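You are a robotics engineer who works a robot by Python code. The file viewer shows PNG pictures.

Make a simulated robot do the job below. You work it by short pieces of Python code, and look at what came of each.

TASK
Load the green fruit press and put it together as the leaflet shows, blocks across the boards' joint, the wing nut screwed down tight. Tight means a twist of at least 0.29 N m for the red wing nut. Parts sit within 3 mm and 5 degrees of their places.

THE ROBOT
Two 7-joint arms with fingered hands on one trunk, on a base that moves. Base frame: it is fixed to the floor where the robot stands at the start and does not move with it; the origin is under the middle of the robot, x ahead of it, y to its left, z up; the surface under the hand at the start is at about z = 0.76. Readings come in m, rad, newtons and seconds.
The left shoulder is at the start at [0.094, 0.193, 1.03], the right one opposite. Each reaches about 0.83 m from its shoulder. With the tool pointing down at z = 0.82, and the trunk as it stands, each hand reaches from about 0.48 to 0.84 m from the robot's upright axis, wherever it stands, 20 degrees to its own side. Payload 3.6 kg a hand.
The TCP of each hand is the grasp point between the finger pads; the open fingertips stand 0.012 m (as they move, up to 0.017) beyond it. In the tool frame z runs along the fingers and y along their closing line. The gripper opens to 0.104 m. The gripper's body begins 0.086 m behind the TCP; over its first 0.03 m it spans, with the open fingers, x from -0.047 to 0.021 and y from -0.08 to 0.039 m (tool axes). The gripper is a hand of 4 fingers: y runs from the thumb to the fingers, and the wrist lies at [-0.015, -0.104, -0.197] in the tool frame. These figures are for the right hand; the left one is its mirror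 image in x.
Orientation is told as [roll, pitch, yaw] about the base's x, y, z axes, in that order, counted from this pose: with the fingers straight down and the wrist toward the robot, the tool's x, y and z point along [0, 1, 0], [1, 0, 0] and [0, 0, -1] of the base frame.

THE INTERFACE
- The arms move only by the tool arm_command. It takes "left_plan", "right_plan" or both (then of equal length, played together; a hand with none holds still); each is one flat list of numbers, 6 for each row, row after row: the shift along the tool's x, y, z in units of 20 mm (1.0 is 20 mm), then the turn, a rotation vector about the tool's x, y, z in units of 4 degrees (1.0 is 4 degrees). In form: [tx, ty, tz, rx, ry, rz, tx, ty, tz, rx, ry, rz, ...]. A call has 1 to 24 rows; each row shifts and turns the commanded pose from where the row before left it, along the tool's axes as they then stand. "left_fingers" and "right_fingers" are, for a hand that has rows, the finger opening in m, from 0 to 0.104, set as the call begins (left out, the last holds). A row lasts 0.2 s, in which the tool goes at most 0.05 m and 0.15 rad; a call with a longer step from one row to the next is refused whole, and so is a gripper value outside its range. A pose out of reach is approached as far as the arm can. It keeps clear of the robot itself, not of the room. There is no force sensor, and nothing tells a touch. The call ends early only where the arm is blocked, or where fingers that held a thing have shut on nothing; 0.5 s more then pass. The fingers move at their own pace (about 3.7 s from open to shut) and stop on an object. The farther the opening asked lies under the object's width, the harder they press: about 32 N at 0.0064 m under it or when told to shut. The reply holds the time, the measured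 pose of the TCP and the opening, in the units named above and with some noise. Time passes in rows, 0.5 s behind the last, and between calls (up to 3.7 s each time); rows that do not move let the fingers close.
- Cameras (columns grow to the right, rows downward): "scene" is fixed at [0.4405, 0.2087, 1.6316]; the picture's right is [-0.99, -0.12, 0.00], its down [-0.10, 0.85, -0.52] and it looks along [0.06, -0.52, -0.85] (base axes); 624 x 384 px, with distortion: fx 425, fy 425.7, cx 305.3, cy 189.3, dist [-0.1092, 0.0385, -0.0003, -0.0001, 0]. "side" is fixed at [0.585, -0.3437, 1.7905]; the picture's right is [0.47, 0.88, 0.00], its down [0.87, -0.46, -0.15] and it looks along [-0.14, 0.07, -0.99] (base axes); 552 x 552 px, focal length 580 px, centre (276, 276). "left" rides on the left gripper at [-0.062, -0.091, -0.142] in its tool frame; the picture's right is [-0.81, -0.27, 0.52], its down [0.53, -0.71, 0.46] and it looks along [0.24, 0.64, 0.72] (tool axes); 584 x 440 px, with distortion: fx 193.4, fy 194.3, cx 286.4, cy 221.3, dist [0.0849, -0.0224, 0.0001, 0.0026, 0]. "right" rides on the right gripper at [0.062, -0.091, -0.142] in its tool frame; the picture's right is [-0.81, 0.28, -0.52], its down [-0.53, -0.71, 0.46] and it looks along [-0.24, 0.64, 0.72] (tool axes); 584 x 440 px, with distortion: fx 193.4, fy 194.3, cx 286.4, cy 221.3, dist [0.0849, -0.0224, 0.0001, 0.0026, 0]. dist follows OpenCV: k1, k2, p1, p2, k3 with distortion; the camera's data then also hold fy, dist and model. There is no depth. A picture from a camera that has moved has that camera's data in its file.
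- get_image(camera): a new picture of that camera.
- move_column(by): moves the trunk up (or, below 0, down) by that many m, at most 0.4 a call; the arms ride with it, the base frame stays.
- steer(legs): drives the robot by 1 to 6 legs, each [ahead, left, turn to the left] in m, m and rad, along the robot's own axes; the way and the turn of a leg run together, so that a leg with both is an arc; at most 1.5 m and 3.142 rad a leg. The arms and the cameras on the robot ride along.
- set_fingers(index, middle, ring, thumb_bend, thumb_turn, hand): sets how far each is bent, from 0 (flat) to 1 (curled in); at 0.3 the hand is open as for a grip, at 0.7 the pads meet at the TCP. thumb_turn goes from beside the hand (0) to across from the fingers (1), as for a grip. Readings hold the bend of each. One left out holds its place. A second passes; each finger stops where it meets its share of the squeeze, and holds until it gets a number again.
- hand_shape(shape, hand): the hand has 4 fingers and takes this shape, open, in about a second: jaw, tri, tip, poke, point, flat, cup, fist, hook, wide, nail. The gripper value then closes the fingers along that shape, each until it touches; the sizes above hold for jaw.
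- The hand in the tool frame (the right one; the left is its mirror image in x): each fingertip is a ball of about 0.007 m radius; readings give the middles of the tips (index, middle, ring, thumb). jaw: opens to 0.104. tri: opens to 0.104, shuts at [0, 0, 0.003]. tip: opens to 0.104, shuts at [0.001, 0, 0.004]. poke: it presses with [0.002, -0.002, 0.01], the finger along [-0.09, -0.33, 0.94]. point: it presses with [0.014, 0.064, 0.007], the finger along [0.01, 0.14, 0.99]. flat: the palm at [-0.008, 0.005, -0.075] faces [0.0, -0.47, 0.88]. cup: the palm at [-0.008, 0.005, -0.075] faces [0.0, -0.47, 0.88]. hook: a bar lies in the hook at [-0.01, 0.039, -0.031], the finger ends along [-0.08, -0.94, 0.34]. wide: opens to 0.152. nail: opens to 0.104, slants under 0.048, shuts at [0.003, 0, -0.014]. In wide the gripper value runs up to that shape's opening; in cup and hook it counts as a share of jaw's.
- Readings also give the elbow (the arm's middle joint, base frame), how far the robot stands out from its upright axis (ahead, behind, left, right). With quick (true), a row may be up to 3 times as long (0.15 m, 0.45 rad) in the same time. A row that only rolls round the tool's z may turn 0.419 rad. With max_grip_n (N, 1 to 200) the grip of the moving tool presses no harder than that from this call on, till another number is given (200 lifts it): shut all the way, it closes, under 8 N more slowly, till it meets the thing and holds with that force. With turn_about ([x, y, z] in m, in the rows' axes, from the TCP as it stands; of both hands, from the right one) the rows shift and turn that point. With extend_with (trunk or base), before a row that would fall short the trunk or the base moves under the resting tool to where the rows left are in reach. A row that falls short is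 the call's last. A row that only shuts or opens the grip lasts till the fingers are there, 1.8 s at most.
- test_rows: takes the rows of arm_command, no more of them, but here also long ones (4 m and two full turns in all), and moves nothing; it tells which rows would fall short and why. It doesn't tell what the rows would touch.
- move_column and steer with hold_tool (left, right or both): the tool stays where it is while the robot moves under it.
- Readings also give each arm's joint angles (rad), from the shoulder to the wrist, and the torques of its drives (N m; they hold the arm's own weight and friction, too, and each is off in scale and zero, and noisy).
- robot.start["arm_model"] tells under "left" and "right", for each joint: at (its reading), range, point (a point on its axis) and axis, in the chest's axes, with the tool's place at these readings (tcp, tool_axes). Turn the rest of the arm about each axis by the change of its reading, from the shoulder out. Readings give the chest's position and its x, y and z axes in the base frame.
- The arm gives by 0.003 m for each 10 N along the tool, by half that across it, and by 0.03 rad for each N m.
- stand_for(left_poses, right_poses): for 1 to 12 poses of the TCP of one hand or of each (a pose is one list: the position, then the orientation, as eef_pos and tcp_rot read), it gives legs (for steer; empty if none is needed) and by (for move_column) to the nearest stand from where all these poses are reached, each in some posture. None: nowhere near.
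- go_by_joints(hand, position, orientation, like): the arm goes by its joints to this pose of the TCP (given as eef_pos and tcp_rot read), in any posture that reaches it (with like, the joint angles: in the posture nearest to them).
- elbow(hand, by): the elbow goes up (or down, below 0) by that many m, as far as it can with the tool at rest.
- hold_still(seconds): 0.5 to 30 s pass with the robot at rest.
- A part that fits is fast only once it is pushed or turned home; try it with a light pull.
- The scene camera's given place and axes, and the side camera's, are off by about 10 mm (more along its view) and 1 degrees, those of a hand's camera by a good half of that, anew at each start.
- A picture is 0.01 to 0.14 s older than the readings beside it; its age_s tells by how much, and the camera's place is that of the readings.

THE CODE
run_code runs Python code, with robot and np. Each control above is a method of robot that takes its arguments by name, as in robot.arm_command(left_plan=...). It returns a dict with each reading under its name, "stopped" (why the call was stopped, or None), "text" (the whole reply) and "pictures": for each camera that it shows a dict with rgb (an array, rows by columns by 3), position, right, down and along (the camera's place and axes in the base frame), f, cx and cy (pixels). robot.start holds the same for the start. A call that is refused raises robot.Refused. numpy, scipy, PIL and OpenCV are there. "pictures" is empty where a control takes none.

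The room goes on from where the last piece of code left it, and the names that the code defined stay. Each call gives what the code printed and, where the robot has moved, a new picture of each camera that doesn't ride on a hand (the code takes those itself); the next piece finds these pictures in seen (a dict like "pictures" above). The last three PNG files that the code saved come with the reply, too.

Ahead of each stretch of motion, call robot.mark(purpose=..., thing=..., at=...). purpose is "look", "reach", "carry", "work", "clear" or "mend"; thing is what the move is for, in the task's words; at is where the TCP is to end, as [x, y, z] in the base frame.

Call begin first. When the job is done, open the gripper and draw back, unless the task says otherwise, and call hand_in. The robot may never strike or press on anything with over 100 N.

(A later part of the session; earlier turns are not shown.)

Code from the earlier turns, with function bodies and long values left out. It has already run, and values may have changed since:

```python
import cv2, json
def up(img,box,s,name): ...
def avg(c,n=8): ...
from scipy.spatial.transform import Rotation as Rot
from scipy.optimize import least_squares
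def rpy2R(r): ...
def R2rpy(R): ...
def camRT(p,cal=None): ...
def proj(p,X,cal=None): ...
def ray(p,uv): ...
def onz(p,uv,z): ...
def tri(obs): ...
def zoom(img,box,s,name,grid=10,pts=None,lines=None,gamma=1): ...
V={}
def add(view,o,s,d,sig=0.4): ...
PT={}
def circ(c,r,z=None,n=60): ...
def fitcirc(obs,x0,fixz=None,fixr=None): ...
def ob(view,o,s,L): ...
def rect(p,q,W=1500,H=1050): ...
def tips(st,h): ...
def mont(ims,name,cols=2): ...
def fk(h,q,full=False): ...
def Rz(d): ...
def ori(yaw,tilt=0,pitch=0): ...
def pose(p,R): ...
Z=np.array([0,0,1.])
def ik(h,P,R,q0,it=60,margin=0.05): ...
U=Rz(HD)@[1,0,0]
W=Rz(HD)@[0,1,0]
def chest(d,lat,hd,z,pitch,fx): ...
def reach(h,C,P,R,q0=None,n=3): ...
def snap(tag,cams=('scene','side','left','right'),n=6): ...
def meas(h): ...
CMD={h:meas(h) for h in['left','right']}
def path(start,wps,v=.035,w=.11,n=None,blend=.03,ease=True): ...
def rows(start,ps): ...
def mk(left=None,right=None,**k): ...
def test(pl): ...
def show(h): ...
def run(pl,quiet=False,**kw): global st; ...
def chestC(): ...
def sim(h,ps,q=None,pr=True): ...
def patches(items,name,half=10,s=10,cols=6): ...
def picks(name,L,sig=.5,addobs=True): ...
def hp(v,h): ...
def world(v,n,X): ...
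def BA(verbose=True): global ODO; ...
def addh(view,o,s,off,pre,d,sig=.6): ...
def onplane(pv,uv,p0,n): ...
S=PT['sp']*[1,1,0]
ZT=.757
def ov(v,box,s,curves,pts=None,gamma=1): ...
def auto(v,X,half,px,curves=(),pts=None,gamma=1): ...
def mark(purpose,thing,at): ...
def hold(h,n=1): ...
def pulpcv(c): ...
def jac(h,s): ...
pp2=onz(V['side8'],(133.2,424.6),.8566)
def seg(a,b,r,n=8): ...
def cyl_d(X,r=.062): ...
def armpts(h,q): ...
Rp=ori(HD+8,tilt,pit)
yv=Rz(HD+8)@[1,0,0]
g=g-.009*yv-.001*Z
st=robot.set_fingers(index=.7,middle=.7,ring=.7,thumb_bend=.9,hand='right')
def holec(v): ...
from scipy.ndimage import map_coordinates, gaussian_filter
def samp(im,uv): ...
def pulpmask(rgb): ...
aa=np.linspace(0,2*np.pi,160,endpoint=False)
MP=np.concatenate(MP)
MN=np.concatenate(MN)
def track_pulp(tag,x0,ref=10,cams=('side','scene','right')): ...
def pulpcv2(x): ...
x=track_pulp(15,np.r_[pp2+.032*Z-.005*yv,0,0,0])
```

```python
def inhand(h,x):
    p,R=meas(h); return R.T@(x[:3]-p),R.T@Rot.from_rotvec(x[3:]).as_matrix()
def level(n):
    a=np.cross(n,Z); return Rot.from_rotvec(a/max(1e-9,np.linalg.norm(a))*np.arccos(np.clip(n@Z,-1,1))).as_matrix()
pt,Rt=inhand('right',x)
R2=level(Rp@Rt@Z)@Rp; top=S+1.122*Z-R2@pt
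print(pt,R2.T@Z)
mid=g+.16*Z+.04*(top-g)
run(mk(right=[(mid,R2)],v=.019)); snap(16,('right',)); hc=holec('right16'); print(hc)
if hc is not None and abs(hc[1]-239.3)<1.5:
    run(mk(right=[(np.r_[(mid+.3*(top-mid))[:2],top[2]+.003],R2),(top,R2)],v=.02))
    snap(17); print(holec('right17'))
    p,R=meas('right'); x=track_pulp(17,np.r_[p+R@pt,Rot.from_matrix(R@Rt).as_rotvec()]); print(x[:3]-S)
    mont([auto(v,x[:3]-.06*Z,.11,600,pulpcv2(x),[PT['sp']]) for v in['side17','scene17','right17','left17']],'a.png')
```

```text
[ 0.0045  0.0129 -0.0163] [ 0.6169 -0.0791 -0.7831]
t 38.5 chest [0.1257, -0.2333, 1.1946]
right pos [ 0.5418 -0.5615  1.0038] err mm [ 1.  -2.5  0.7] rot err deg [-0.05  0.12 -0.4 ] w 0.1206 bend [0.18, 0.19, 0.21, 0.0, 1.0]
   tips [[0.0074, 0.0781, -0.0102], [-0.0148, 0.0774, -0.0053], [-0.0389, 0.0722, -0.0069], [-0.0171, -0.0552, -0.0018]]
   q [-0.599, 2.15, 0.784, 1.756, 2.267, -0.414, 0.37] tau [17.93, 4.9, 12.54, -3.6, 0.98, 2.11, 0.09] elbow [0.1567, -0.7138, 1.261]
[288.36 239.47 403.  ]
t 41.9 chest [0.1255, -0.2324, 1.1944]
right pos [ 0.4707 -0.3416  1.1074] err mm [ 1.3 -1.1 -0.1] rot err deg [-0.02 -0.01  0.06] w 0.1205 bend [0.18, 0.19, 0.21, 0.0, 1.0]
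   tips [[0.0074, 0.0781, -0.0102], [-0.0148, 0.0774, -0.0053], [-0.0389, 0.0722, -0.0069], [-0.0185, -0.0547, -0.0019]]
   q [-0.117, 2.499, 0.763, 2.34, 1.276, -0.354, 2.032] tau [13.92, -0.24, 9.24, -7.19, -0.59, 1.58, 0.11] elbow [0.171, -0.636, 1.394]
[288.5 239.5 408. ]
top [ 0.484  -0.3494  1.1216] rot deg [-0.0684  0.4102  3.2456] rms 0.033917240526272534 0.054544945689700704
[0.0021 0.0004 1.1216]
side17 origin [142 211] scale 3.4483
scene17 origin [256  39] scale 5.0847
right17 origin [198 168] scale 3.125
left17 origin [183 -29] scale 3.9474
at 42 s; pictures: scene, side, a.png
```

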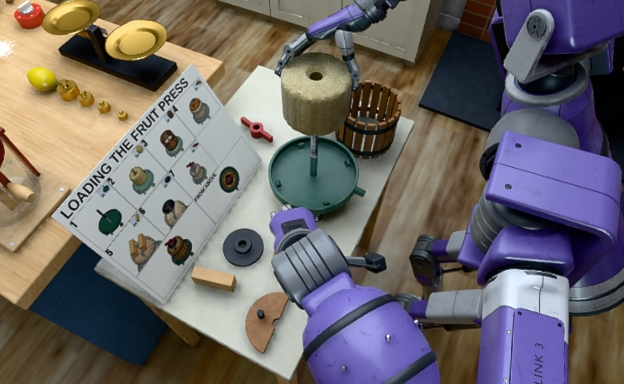

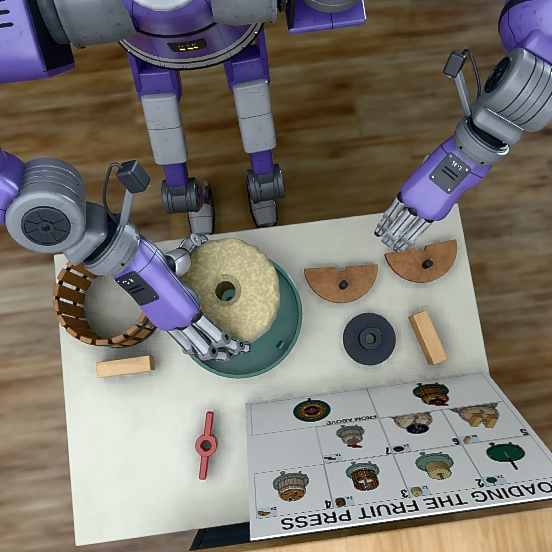

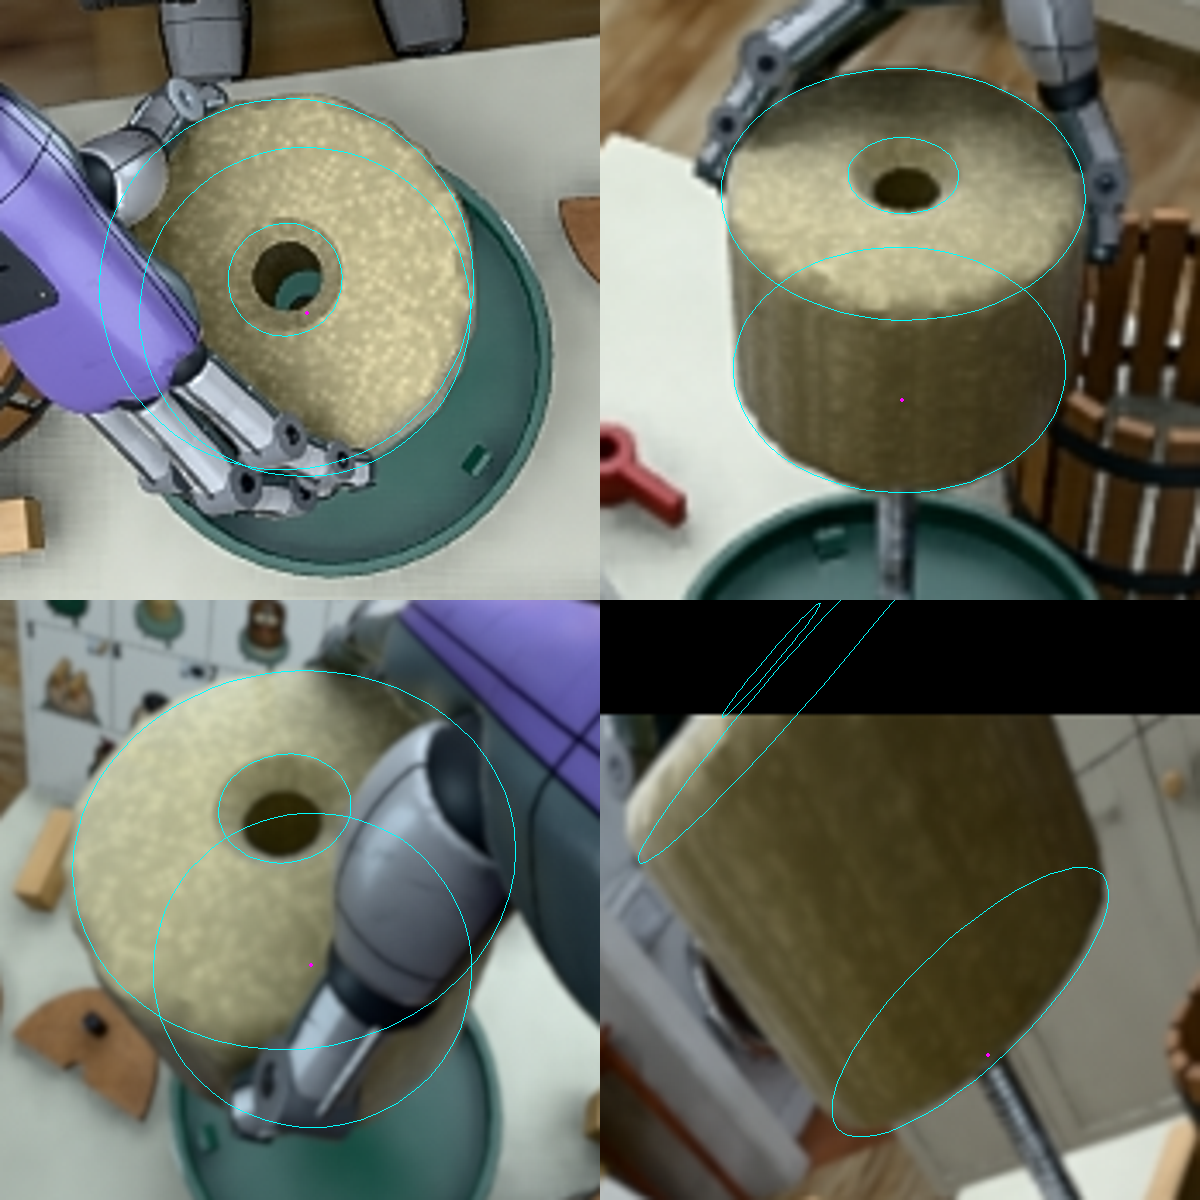

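```python
t2=top+[-.0012,0,0]
run(mk(right=[(t2-.03*Z,R2,.008),(t2-.203*Z,R2,.015)],blend=0))
snap(18); print(holec('right18'))
p,R=meas('right'); x=track_pulp(18,np.r_[p+R@pt,Rot.from_matrix(R@Rt).as_rotvec()]); print(x[:3]-S)
def ringcv(z): return [circ(S,.019,z),circ(S,.0075,z-.008),circ(S,.063,z-.006)]
mont([auto(v,x[:3],.08,600,ringcv(x[2]),[PT['sp']]) for v in['side18','scene18','right18','left18']],'a.png')
```

```text
t 45.8 chest [0.1241, -0.2329, 1.1962]
right pos [ 0.4706 -0.3404  0.9052] err mm [2.4 0.1 0.7] rot err deg [ 0.04 -0.02  0.11] w 0.1205 bend [0.18, 0.19, 0.21, 0.0, 1.0]
   tips [[0.0074, 0.0781, -0.0102], [-0.0148, 0.0774, -0.0053], [-0.0389, 0.0722, -0.0069], [-0.0185, -0.0547, -0.0019]]
   q [-1.004, 2.414, 0.946, 2.271, 0.302, -0.641, 2.363] tau [16.29, -0.36, 11.43, 1.48, -1.46, 0.78, 0.15] elbow [0.2467, -0.683, 1.1994]
[284.64 242.93 248.  ]
top [ 0.4825 -0.3474  0.9179] rot deg [-1.4692  0.1389  3.7745] rms 0.02959300588065132 0.03502496715333029
[0.0006 0.0024 0.9179]
side18 origin [184 255] scale 5.6604
scene18 origin [277 110] scale 8.1081
right18 origin [200 144] scale 3.3708
left18 origin [265  92] scale 7.5
at 46 s; pictures: scene, side, a.png
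```

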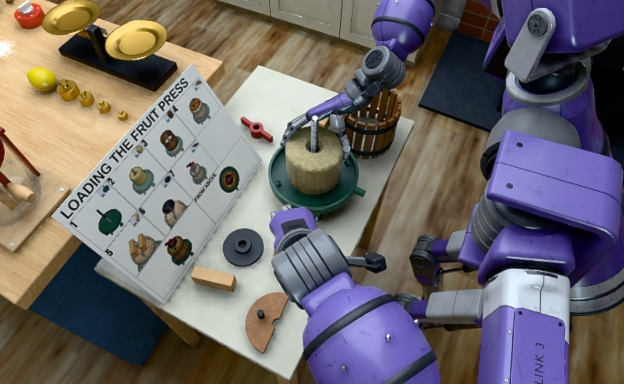

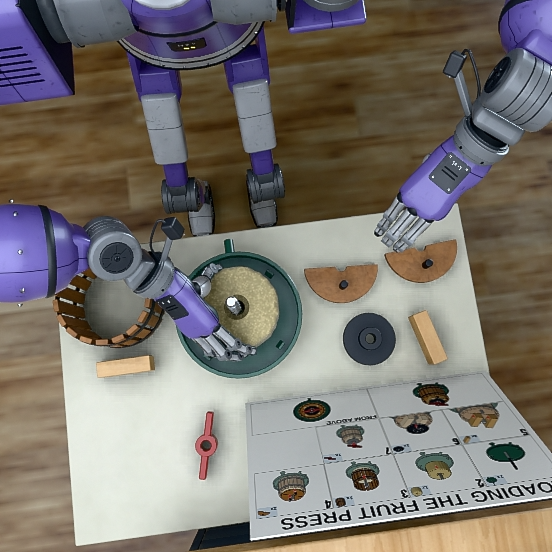

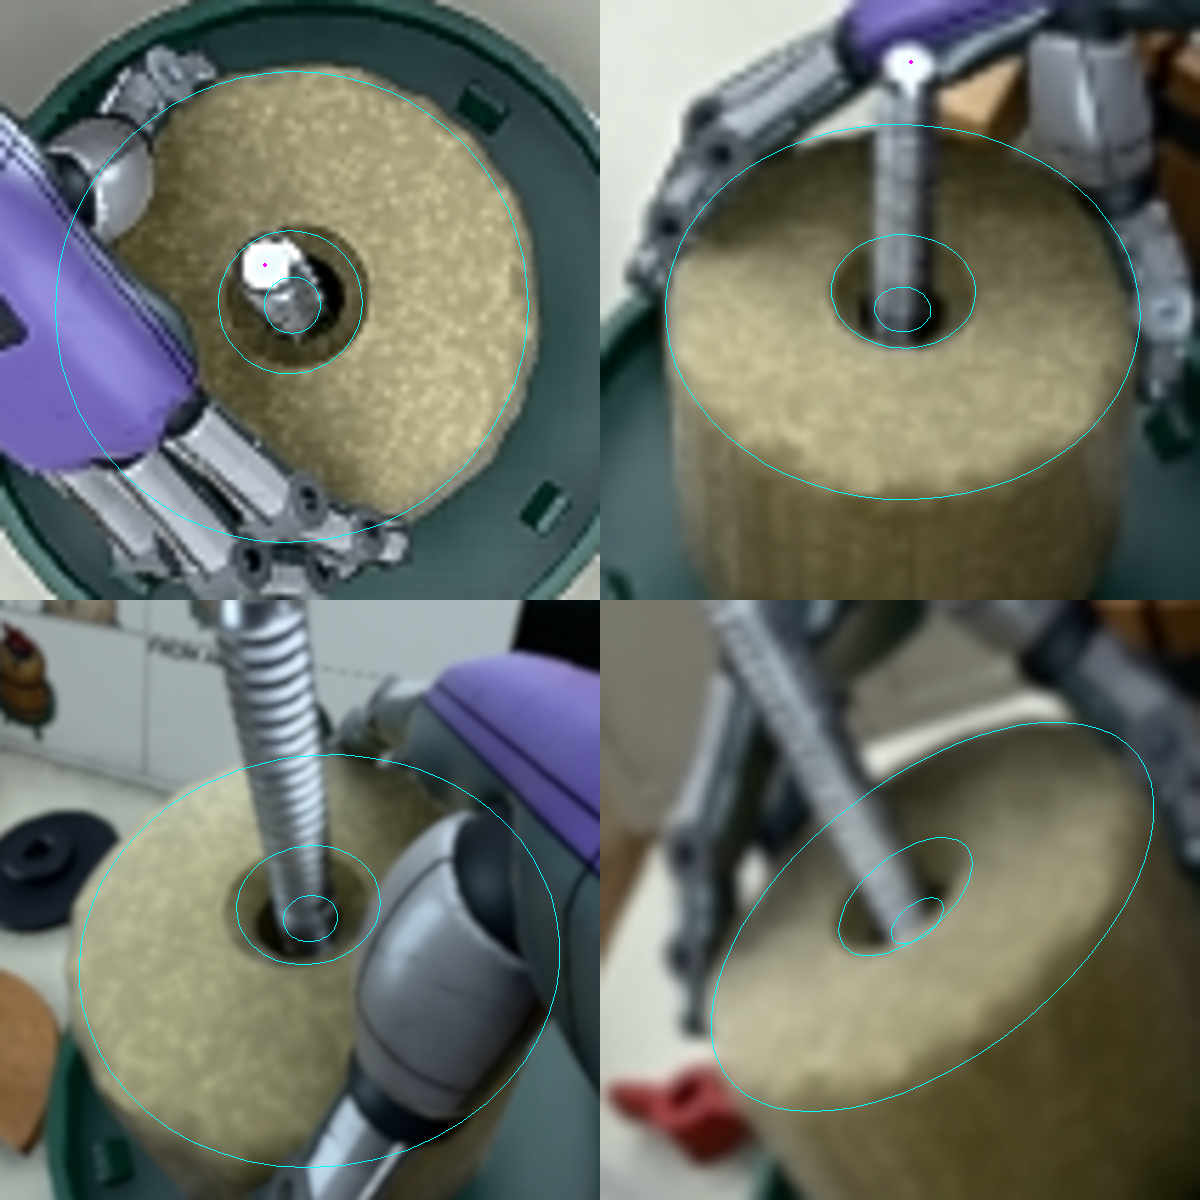

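```python
a=cv2.cvtColor(V['right17']['rgb'],cv2.COLOR_RGB2GRAY);b=cv2.cvtColor(V['right18']['rgb'],cv2.COLOR_RGB2GRAY)
f=lambda a:np.clip(128+6*(gaussian_filter(a*1.,.7)-gaussian_filter(a*1.,3)),0,255).astype(np.uint8)
p0=np.float32([[245,230],[240,270],[255,212],[255,290]])
p1,s_,e_=cv2.calcOpticalFlowPyrLK(f(a),f(b),p0,None,winSize=(17,17),maxLevel=0); print(p1-p0)
mont([auto(v,x[:3]-.07*Z,.085,700,[circ(S,.0625,x[2]-.093)]) for v in['scene18','left18']]+[auto('scene17',S+1.05*Z,.085,700,[circ(S+[.0007,0,0],.0625,1.1216-.093)])],'a.png')
```

```text
[[ 0.1525  0.3616]
 [ 0.3681  0.3285]
 [-0.1605  0.2204]
 [ 0.3043  0.3651]]
scene18 origin [276 129] scale 9.4595
left18 origin [282 121] scale 9.4595
scene17 origin [271  57] scale 7.7778
at 46 s; pictures: a.png
```

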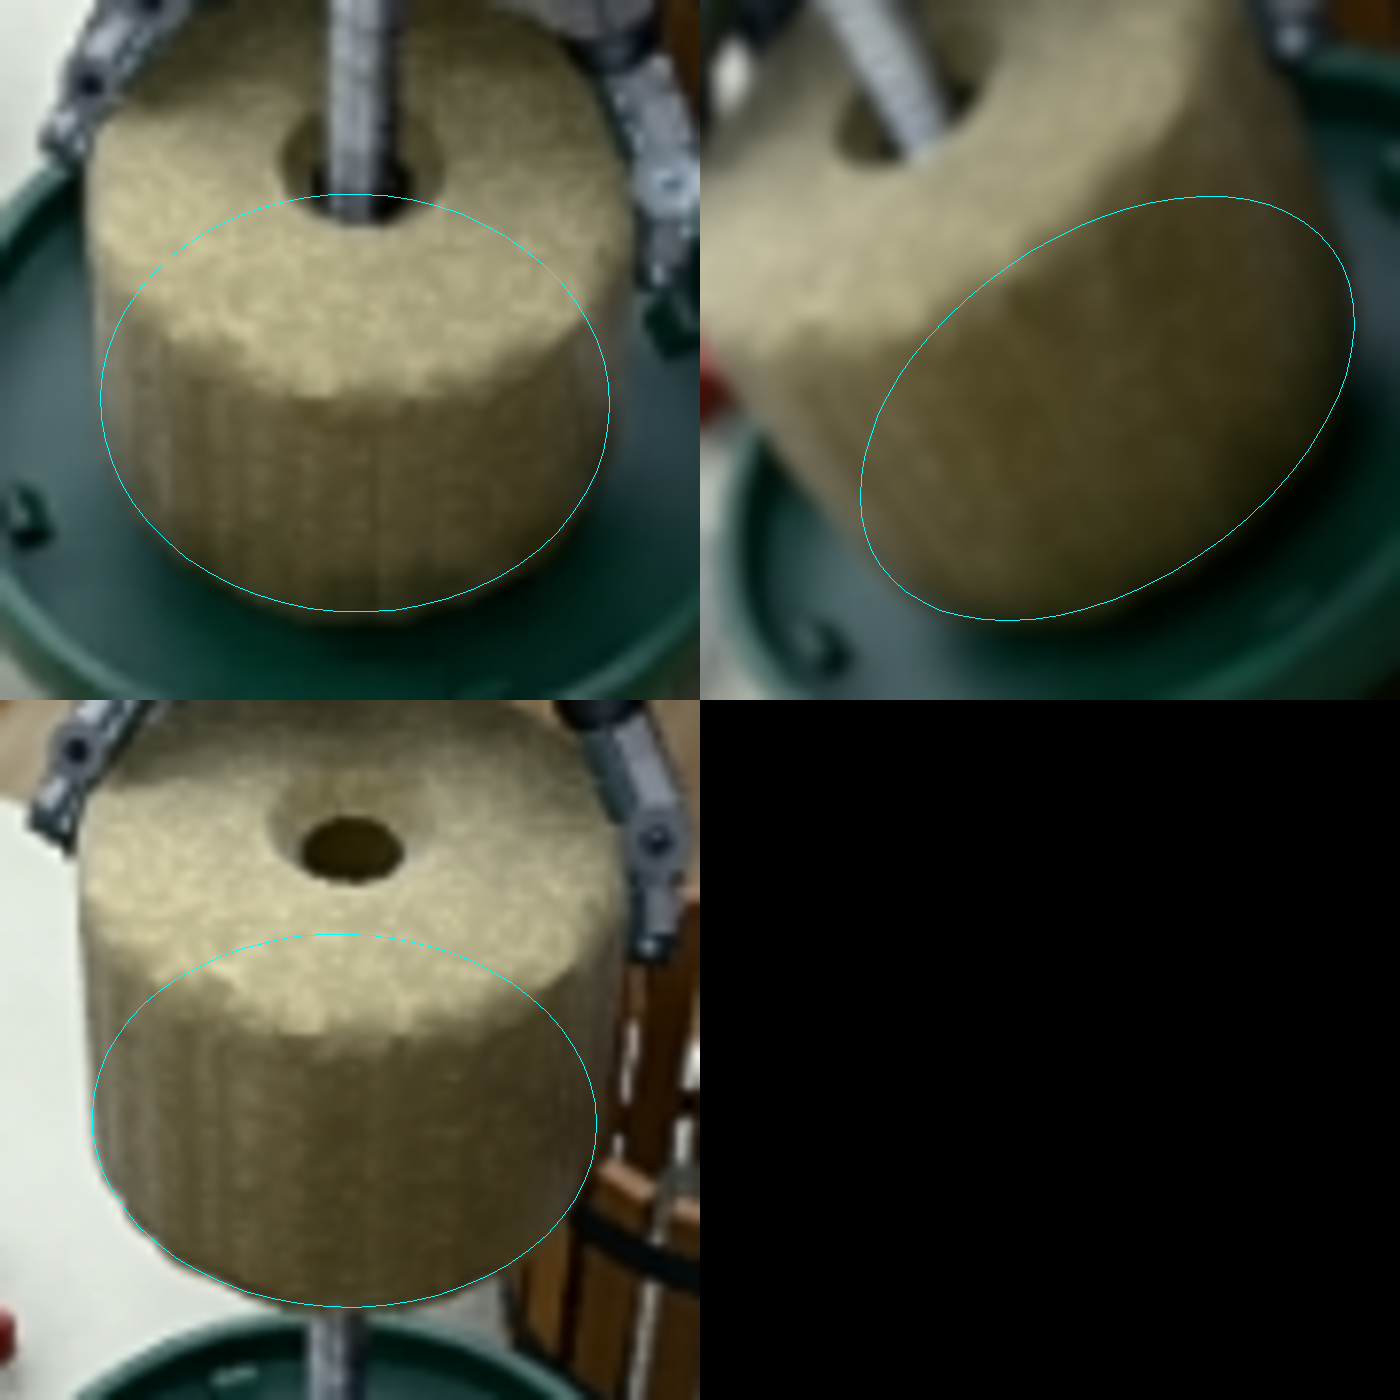

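```python
c=CMD['right'][0]+[.0005,-.0018,0]
run({'right':[(c-.002*Z,R2),(c-.004*Z,R2),(c-.007*Z,R2),(c-.011*Z,R2)]})
snap(19)
p,R=meas('right'); x=track_pulp(19,np.r_[p+R@pt,Rot.from_matrix(R@Rt).as_rotvec()]); print(x[:3]-S)
mont([auto(v,x[:3],.08,600,ringcv(.9106),[PT['sp']]) for v in['side19','scene19','right19','left19']],'a.png')
```

```text
t 46.8 chest [0.1249, -0.2329, 1.1968]
right pos [ 0.4707 -0.3414  0.8951] err mm [2.  0.9 1.6] rot err deg [ 0.03 -0.07  0.05] w 0.1205 bend [0.18, 0.19, 0.21, 0.0, 1.0]
   tips [[0.0077, 0.0782, -0.0101], [-0.0148, 0.0774, -0.0053], [-0.0389, 0.0722, -0.0069], [-0.0185, -0.0547, -0.0019]]
   q [-1.038, 2.41, 0.948, 2.253, 0.269, -0.637, 2.363] tau [14.9, 0.49, 10.53, 0.43, -1.05, 0.49, 0.22] elbow [0.2441, -0.6831, 1.1864]
top [ 0.4821 -0.3484  0.9093] rot deg [-0.637   0.4641  3.6833] rms 0.0327883119008336 0.03465388790777064
[0.0002 0.0014 0.9093]
side19 origin [185 257] scale 5.7692
scene19 origin [277 112] scale 8.1081
right19 origin [200 144] scale 3.3708
left19 origin [268  97] scale 7.6923
at 47 s; pictures: scene, side, a.png
```

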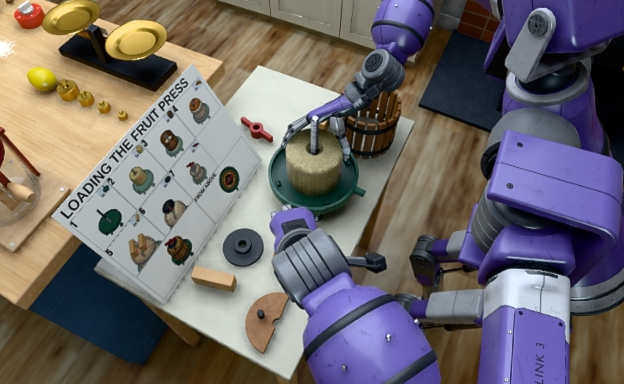

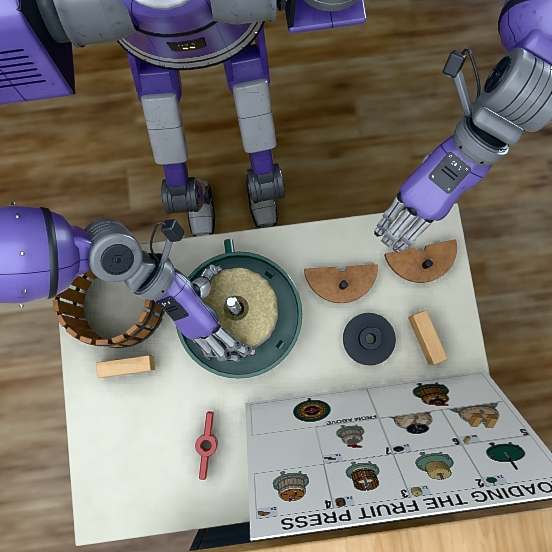

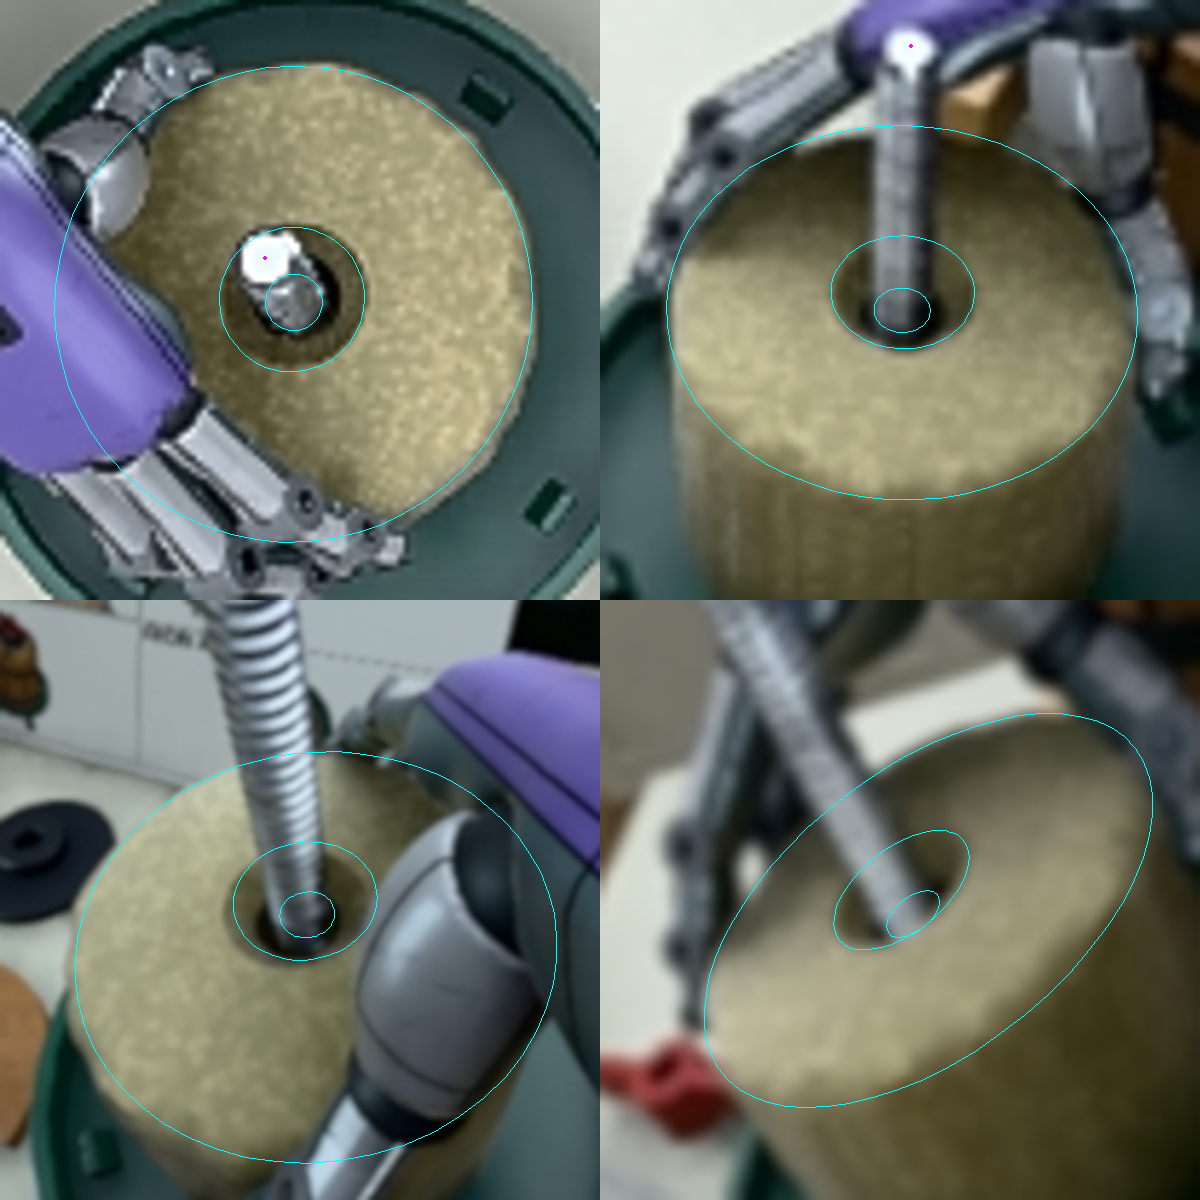

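```python
c=CMD['right'][0]+[0,-.0006,0]
run({'right':[(c-.002*Z,R2),(c-.004*Z,R2)]})
mark('clear','fruit pulp',c-.004*Z)
run(hold('right',1),right_fingers=.152)
snap(20)
x=track_pulp(20,x); print(x[:3]-S)
mont([auto(v,x[:3],.1,600,ringcv(.9106),tips(st,'right')) for v in['side20','scene20','right20','left20']],'a.png')
o=ob('side0',(40,220),4.5,[(97,248),(73,313),(73,385),(97,452),(143,505),(207,540),(279,550),(351,534),(415,494),(461,434),(487,366)])+ob('scene0',(220,50),6.5,[(963,203),(902,210),(846,232),(805,266),(785,312),(787,360),(810,408),(854,450),(917,477),(1028,212),(1085,238),(1131,276),(1160,322),(1166,372)])+ob('right0',(120,160),4.5,[(628,521),(571,541),(521,585),(483,650),(463,732),(469,822),(505,900),(563,955),(632,974),(700,958)])
xb,e=fitcirc(o,[.38,-.53,.9,.07]); print('basket top',xb,e)
print([round(float(np.degrees(np.arctan2(*(onz(p_,uv,xb[2])-xb[:3])[1::-1])))%20,1) for p_,uv in o])
BK=xb[:3].copy()
bcv=[circ(BK,.0675),circ(BK,.076),circ(BK,.0675,ZT),circ(BK,.076,ZT)]
mont([auto(v,BK-.05*Z,.11,650,bcv) for v in['side3','scene3','left2','left3']],'b.png')
```

```text
t 47.5 chest [0.1245, -0.2324, 1.1968]
right pos [ 0.4707 -0.3423  0.8956] err mm [2.  0.6 6.1] rot err deg [-0.22 -0.43  0.24] w 0.1206 bend [0.18, 0.19, 0.21, 0.0, 1.0]
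   tips [[0.0077, 0.0782, -0.0101], [-0.0148, 0.0774, -0.0053], [-0.0389, 0.0722, -0.0069], [-0.0163, -0.0545, -0.0022]]
   q [-1.042, 2.409, 0.948, 2.253, 0.258, -0.641, 2.361] tau [13.26, 0.01, 6.53, -1.22, -0.43, -0.25, -0.09] elbow [0.2467, -0.6816, 1.1871]
t 49.0 chest [0.1249, -0.2327, 1.1967]
right pos [ 0.4706 -0.3408  0.8904] err mm [1.9 2.1 0.9] rot err deg [ 0.1  -0.03 -0.36] w 0.152 bend [0.14, 0.15, 0.13, 0.0, 1.0]
   tips [[0.0063, 0.0819, -0.0151], [-0.011, 0.084, -0.0131], [-0.0285, 0.084, -0.0172], [-0.0003, -0.0838, -0.0151]]
   q [-1.058, 2.412, 0.951, 2.241, 0.257, -0.639, 2.37] tau [11.82, -0.75, 6.69, 0.43, -0.52, 0.13, -0.12] elbow [0.2451, -0.6839, 1.181]
top [ 0.4817 -0.3483  0.9108] rot deg [-2.7916  0.3758  3.4586] rms 0.030229156424885936 0.03309227978665988
[-0.0002  0.0015  0.9108]
side20 origin [170 242] scale 4.5455
scene20 origin [268 102] scale 6.5217
right20 origin [171 115] scale 2.5862
left20 origin [258  86] scale 6.1224
basket top [ 0.362  -0.5242  0.8855  0.0721] 0.0005513020026438063
[14.7, 13.6, 13.6, 13.7, 13.7, 14.2, 14.3, 14.4, 14.7, 15.2, 15.0, 14.6, 14.0, 14.5, 14.4, 15.2, 14.9, 14.9, 14.7, 14.5, 14.6, 14.9, 14.5, 14.1, 13.5, 13.2, 14.1, 14.4, 14.4, 14.4, 14.6, 14.6, 15.0, 15.0, 15.1]
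side3 origin [ 45 234] scale 4.9242
scene3 origin [324  73] scale 7.5581
left2 origin [432 293] scale 6.0185
left3 origin [321  44] scale 7.3864
at 49 s; pictures: scene, side, a.png, b.png
```

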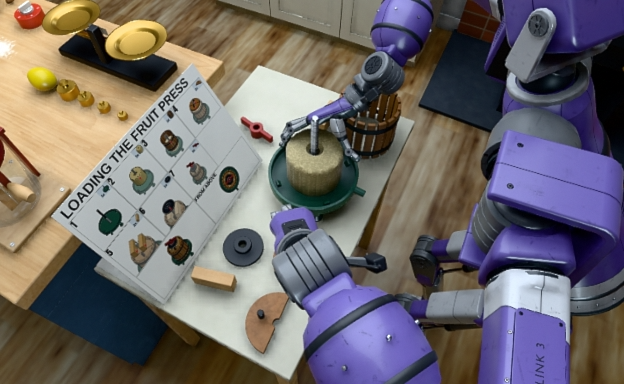

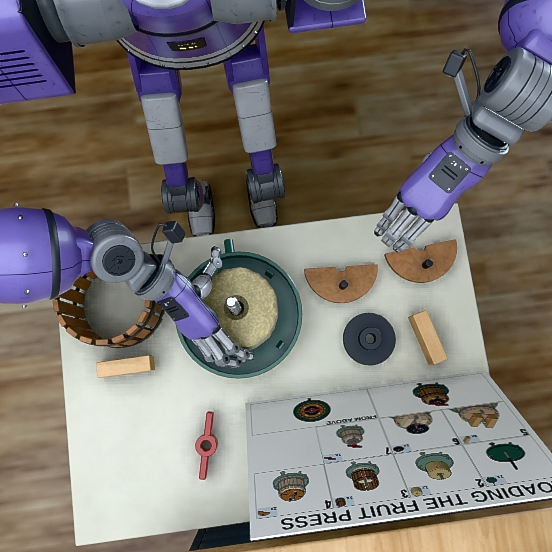

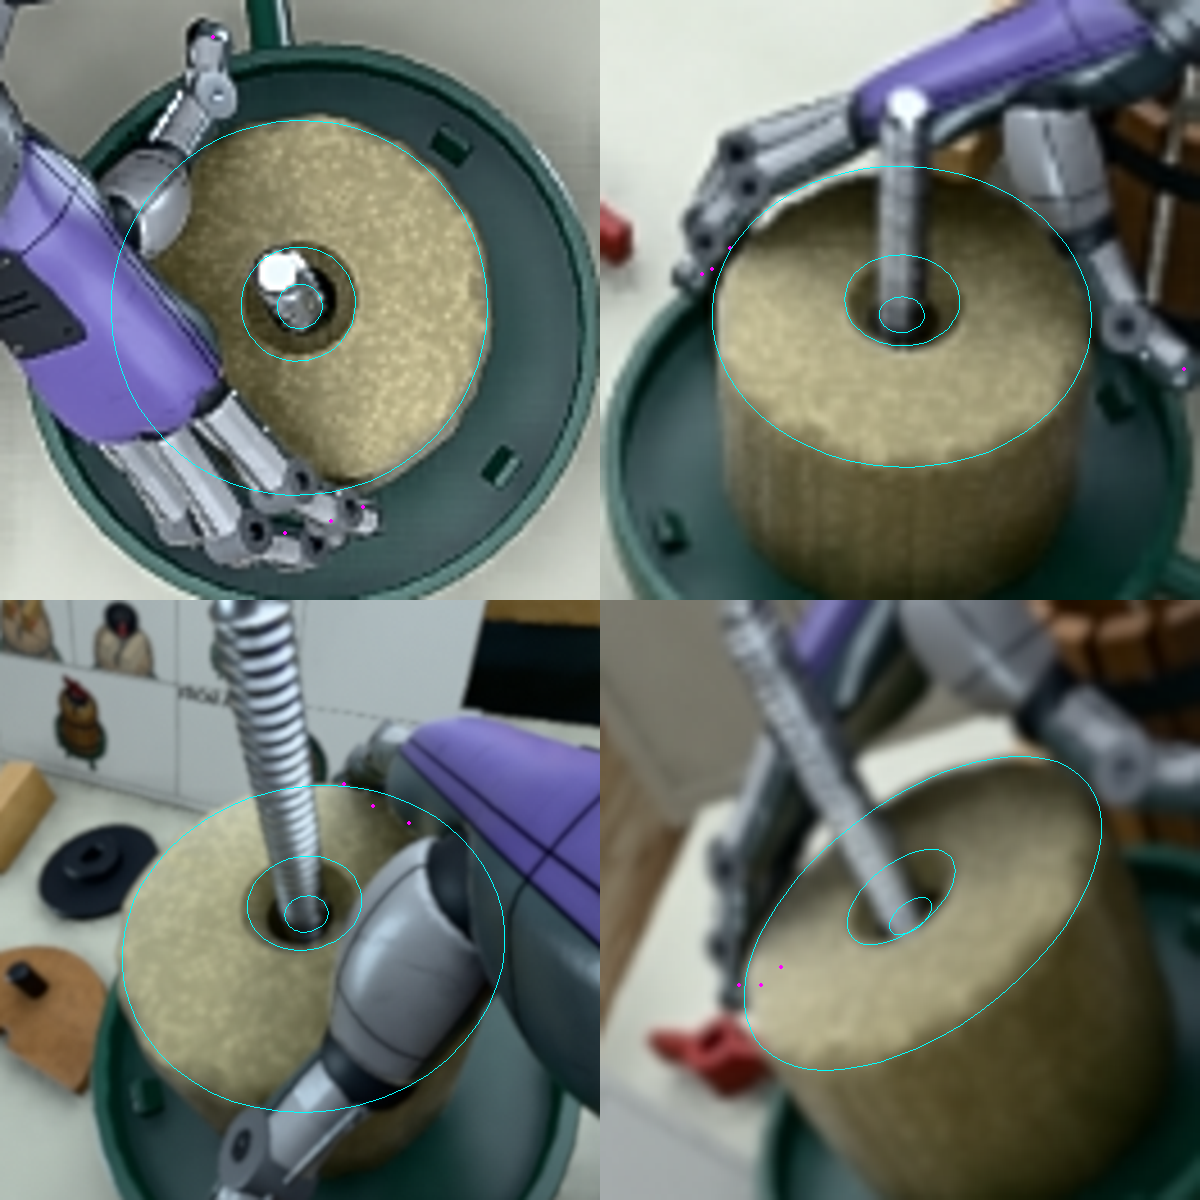

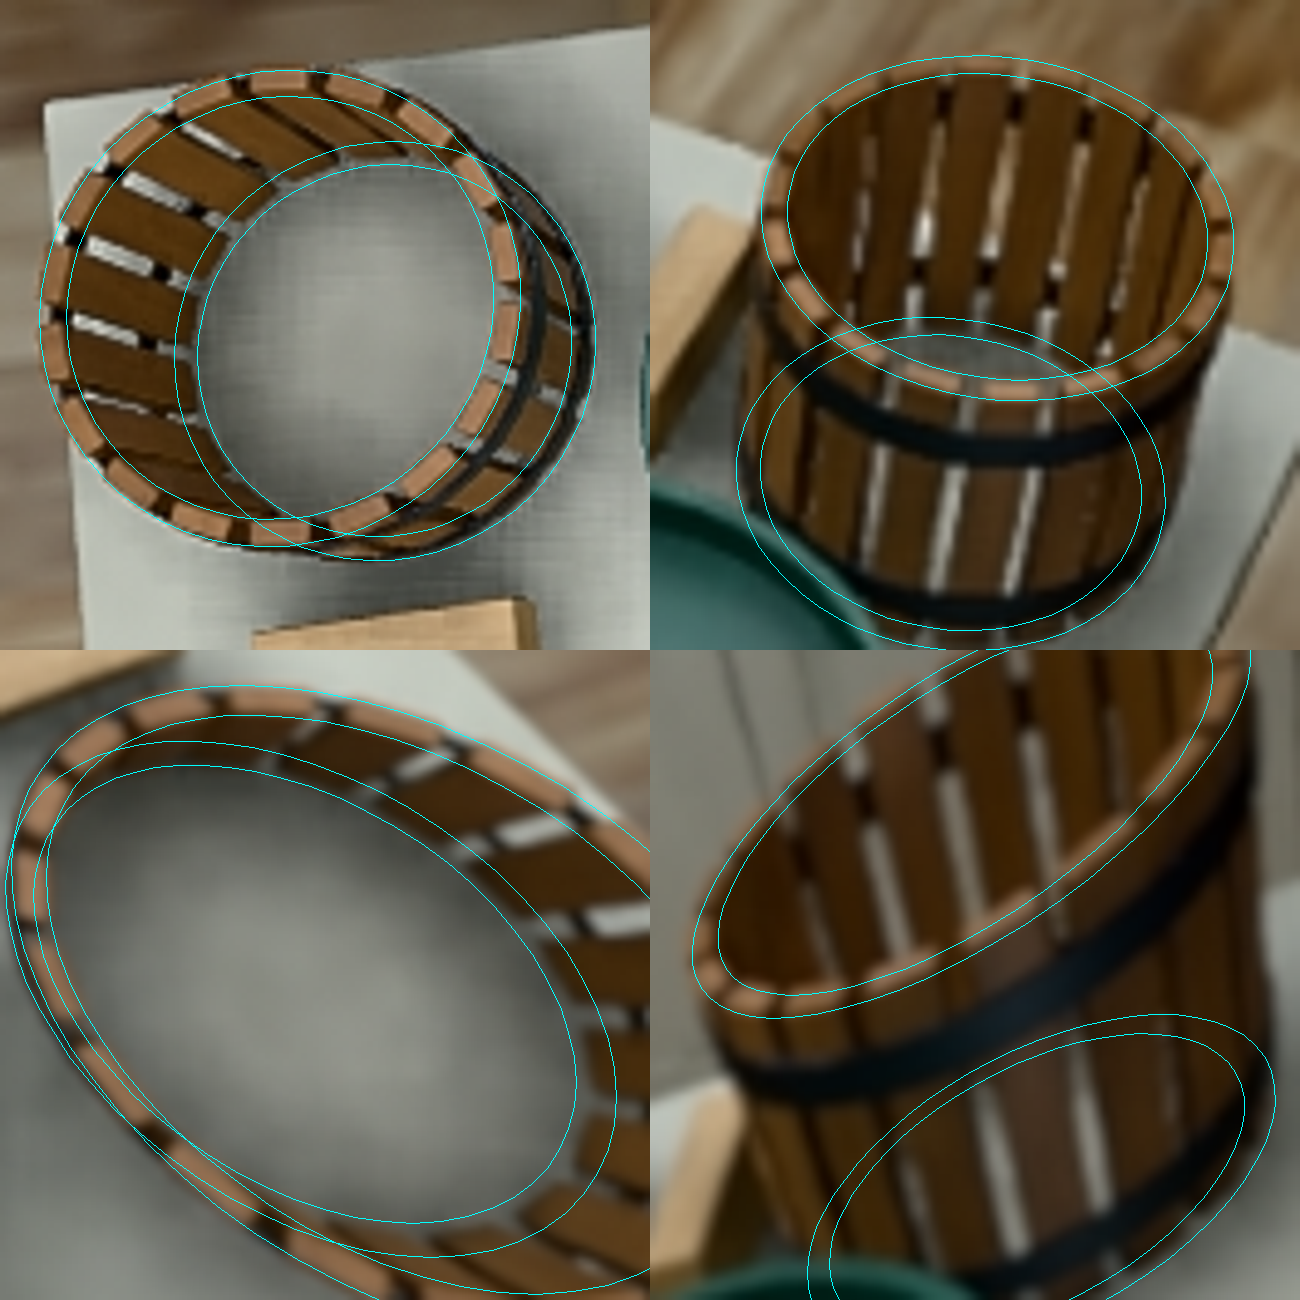

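```python
def dirv(a): return Rz(a)@[1,0,0]
def bpose(c,a,dz=-.012,pitch=0): return c+.072*dirv(a)+dz*Z, ori(a+180,0,pitch)
ret=(CMD['right'][0]+.05*Z-.03*W+.002*U,R2)
for aL,aR in[(114.4,-105.6),(94.4,-105.6)]:
    gl,gr=bpose(BK,aL),bpose(BK,aR); rot=-25 if aL>100 else -15
    hi=S+1.15*Z; lo=S+.939*Z
    wl=[(np.array([.37,-.28,1.02]),gl[1]),(gl[0]+.05*Z,gl[1]),gl,bpose(BK+.26*Z,aL),bpose(hi,aL+rot),bpose(lo,aL+rot)]
    wr=[ret,(gr[0]+.05*Z,gr[1]),gr,bpose(BK+.26*Z,aR),bpose(hi,aR+rot),bpose(lo,aR+rot)]
    test({'left':wl,'right':wr})
    for h,w in(('left',wl),('right',wr)):
        q=None;s0=CMD[h]
        for k in w: q=sim(h,path(s0,[k]),q);s0=k
```

```text
6 rows: left hand would fall short: row 1, 2, 3, 4, 5 (row 1: joint 4 at its end (1 is at the shoulder); short by 0.209 m and 0.07 rad; another posture of the arm reaches the last pose; with extend_with the robot looks for a place from which the rows are in reach)
right hand would fall short: row 6 (row 6: joint 2, 7 at its end (1 is at the shoulder); short by 0.052 m and 0.0 rad; another posture of the arm reaches the last pose; with extend_with the robot looks for a place from which the rows are in reach)
left fingertips at the last pose, as now bent (base frame): [[0.477, -0.335, 0.924], [0.494, -0.336, 0.923], [0.511, -0.337, 0.927], [0.484, -0.218, 0.925]]
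right fingertips at the last pose, as now bent (base frame): [[0.486, -0.338, 0.943], [0.5, -0.347, 0.941], [0.513, -0.358, 0.945], [0.382, -0.467, 0.942]]
left [ 1.94  0.75 -1.27  2.51  1.35 -1.41  0.94] 0.0399 elbow [0.5043 0.0407 1.1744] wrist [ 0.3842 -0.2161  1.2333]
left [ 1.73  0.15 -1.6   2.21  0.68 -1.48  1.24] 0.0002 elbow [ 0.494  -0.1416  1.094 ] wrist [ 0.3026 -0.3572  1.1208]
left [ 1.65  0.17 -1.7   2.16  0.54 -1.4   1.24] 0.0 elbow [ 0.4862 -0.1334  1.0673] wrist [ 0.3028 -0.3573  1.0708]
left [ 2.09  0.05 -1.1   2.12  1.25 -1.73  1.17] 0.0003 elbow [ 0.4966 -0.1732  1.2194] wrist [ 0.3026 -0.357   1.3307]
left [ 1.79  0.76 -0.72  2.11  1.72 -1.6   0.09] 0.0002 elbow [0.4991 0.0497 1.1508] wrist [ 0.4984 -0.1735  1.3353]
left [ 1.26  0.89 -0.89  2.22  1.29 -1.22 -0.12] 0.0002 elbow [0.4408 0.1007 1.0518] wrist [ 0.4986 -0.1735  1.1243]
right [-0.82  2.3   0.86  2.34  0.42 -0.55  2.28] 0.0003 elbow [ 0.2097 -0.7     1.2324] wrist [ 0.3423 -0.4839  1.0928]
right [-0.18  2.23  0.03  1.97 -0.26  0.73  1.24] 0.0001 elbow [ 0.1219 -0.6989  1.3229] wrist [ 0.329  -0.6981  1.1207]
right [-0.38  2.2   0.11  1.92 -0.27  0.65  1.18] 0.0 elbow [ 0.1405 -0.7091  1.2901] wrist [ 0.3289 -0.6981  1.0707]
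right [ 0.34  2.39 -0.01  1.88 -0.11  1.21  1.46] 0.0002 elbow [ 0.0566 -0.6397  1.4103] wrist [ 0.3287 -0.6979  1.3307]
right [ 0.12  2.57  0.59  2.12 -0.33  0.57  2.5 ] 0.0001 elbow [ 0.1306 -0.6057  1.4342] wrist [ 0.3784 -0.4937  1.3351]
right [-0.46  2.57  0.52  2.19 -1.24  0.1   3.  ] 0.0106 elbow [ 0.2397 -0.6466  1.3296] wrist [ 0.3866 -0.5054  1.124 ]
6 rows: left hand would fall short: row 1, 2, 3, 4 (row 1: joint 4 at its end (1 is at the shoulder); short by 0.199 m and 0.209 rad; another posture of the arm reaches the last pose; with extend_with the robot looks for a place from which the rows are in reach)
left fingertips at the last pose, as now bent (base frame): [[0.48, -0.334, 0.924], [0.496, -0.338, 0.923], [0.513, -0.342, 0.927], [0.507, -0.22, 0.925]]
right fingertips at the last pose, as now bent (base frame): [[0.484, -0.338, 0.943], [0.499, -0.345, 0.941], [0.514, -0.353, 0.945], [0.404, -0.483, 0.942]]
left [ 1.9   0.88 -1.27  2.51  1.47 -1.2   0.49] 0.0224 elbow [0.4887 0.0784 1.1678] wrist [ 0.4045 -0.193   1.2233]
left [ 1.71  0.3  -1.52  2.16  0.87 -1.2   0.74] 0.0002 elbow [ 0.5032 -0.0951  1.0925] wrist [ 0.3633 -0.347   1.1207]
left [ 1.62  0.31 -1.6   2.1   0.75 -1.12  0.72] 0.0 elbow [ 0.4935 -0.0885  1.0644] wrist [ 0.3634 -0.3471  1.0707]
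left [ 2.11  0.22 -1.14  2.06  1.43 -1.44  0.71] 0.0003 elbow [ 0.5116 -0.123   1.2224] wrist [ 0.3632 -0.3469  1.3307]
left [ 1.89  0.8  -0.87  2.    1.86 -1.51 -0.16] 0.0003 elbow [0.4976 0.0589 1.1733] wrist [ 0.5288 -0.179   1.3352]
left [ 1.43  0.91 -1.06  2.1   1.49 -1.15 -0.37] 0.0002 elbow [0.4568 0.0977 1.0796] wrist [ 0.529  -0.1791  1.1243]
right [-0.82  2.3   0.86  2.34  0.42 -0.55  2.28] 0.0003 elbow [ 0.2097 -0.7     1.2324] wrist [ 0.3423 -0.4839  1.0928]
right [-0.18  2.23  0.03  1.97 -0.26  0.73  1.24] 0.0001 elbow [ 0.1219 -0.6989  1.3229] wrist [ 0.329  -0.6981  1.1207]
right [-0.38  2.2   0.11  1.92 -0.27  0.65  1.18] 0.0 elbow [ 0.1405 -0.7091  1.2901] wrist [ 0.3289 -0.6981  1.0707]
right [ 0.34  2.39 -0.01  1.88 -0.11  1.21  1.46] 0.0002 elbow [ 0.0566 -0.6397  1.4103] wrist [ 0.3287 -0.6979  1.3307]
right [ 0.04  2.57  0.61  2.01 -0.23  0.7   2.23] 0.0 elbow [ 0.1494 -0.612   1.4243] wrist [ 0.4049 -0.5094  1.3352]
right [-0.5   2.57  0.56  2.11 -0.74  0.19  2.36] 0.0002 elbow [ 0.2448 -0.6475  1.3219] wrist [ 0.405  -0.5097  1.1241]
at 49 s; pictures: scene, side
```

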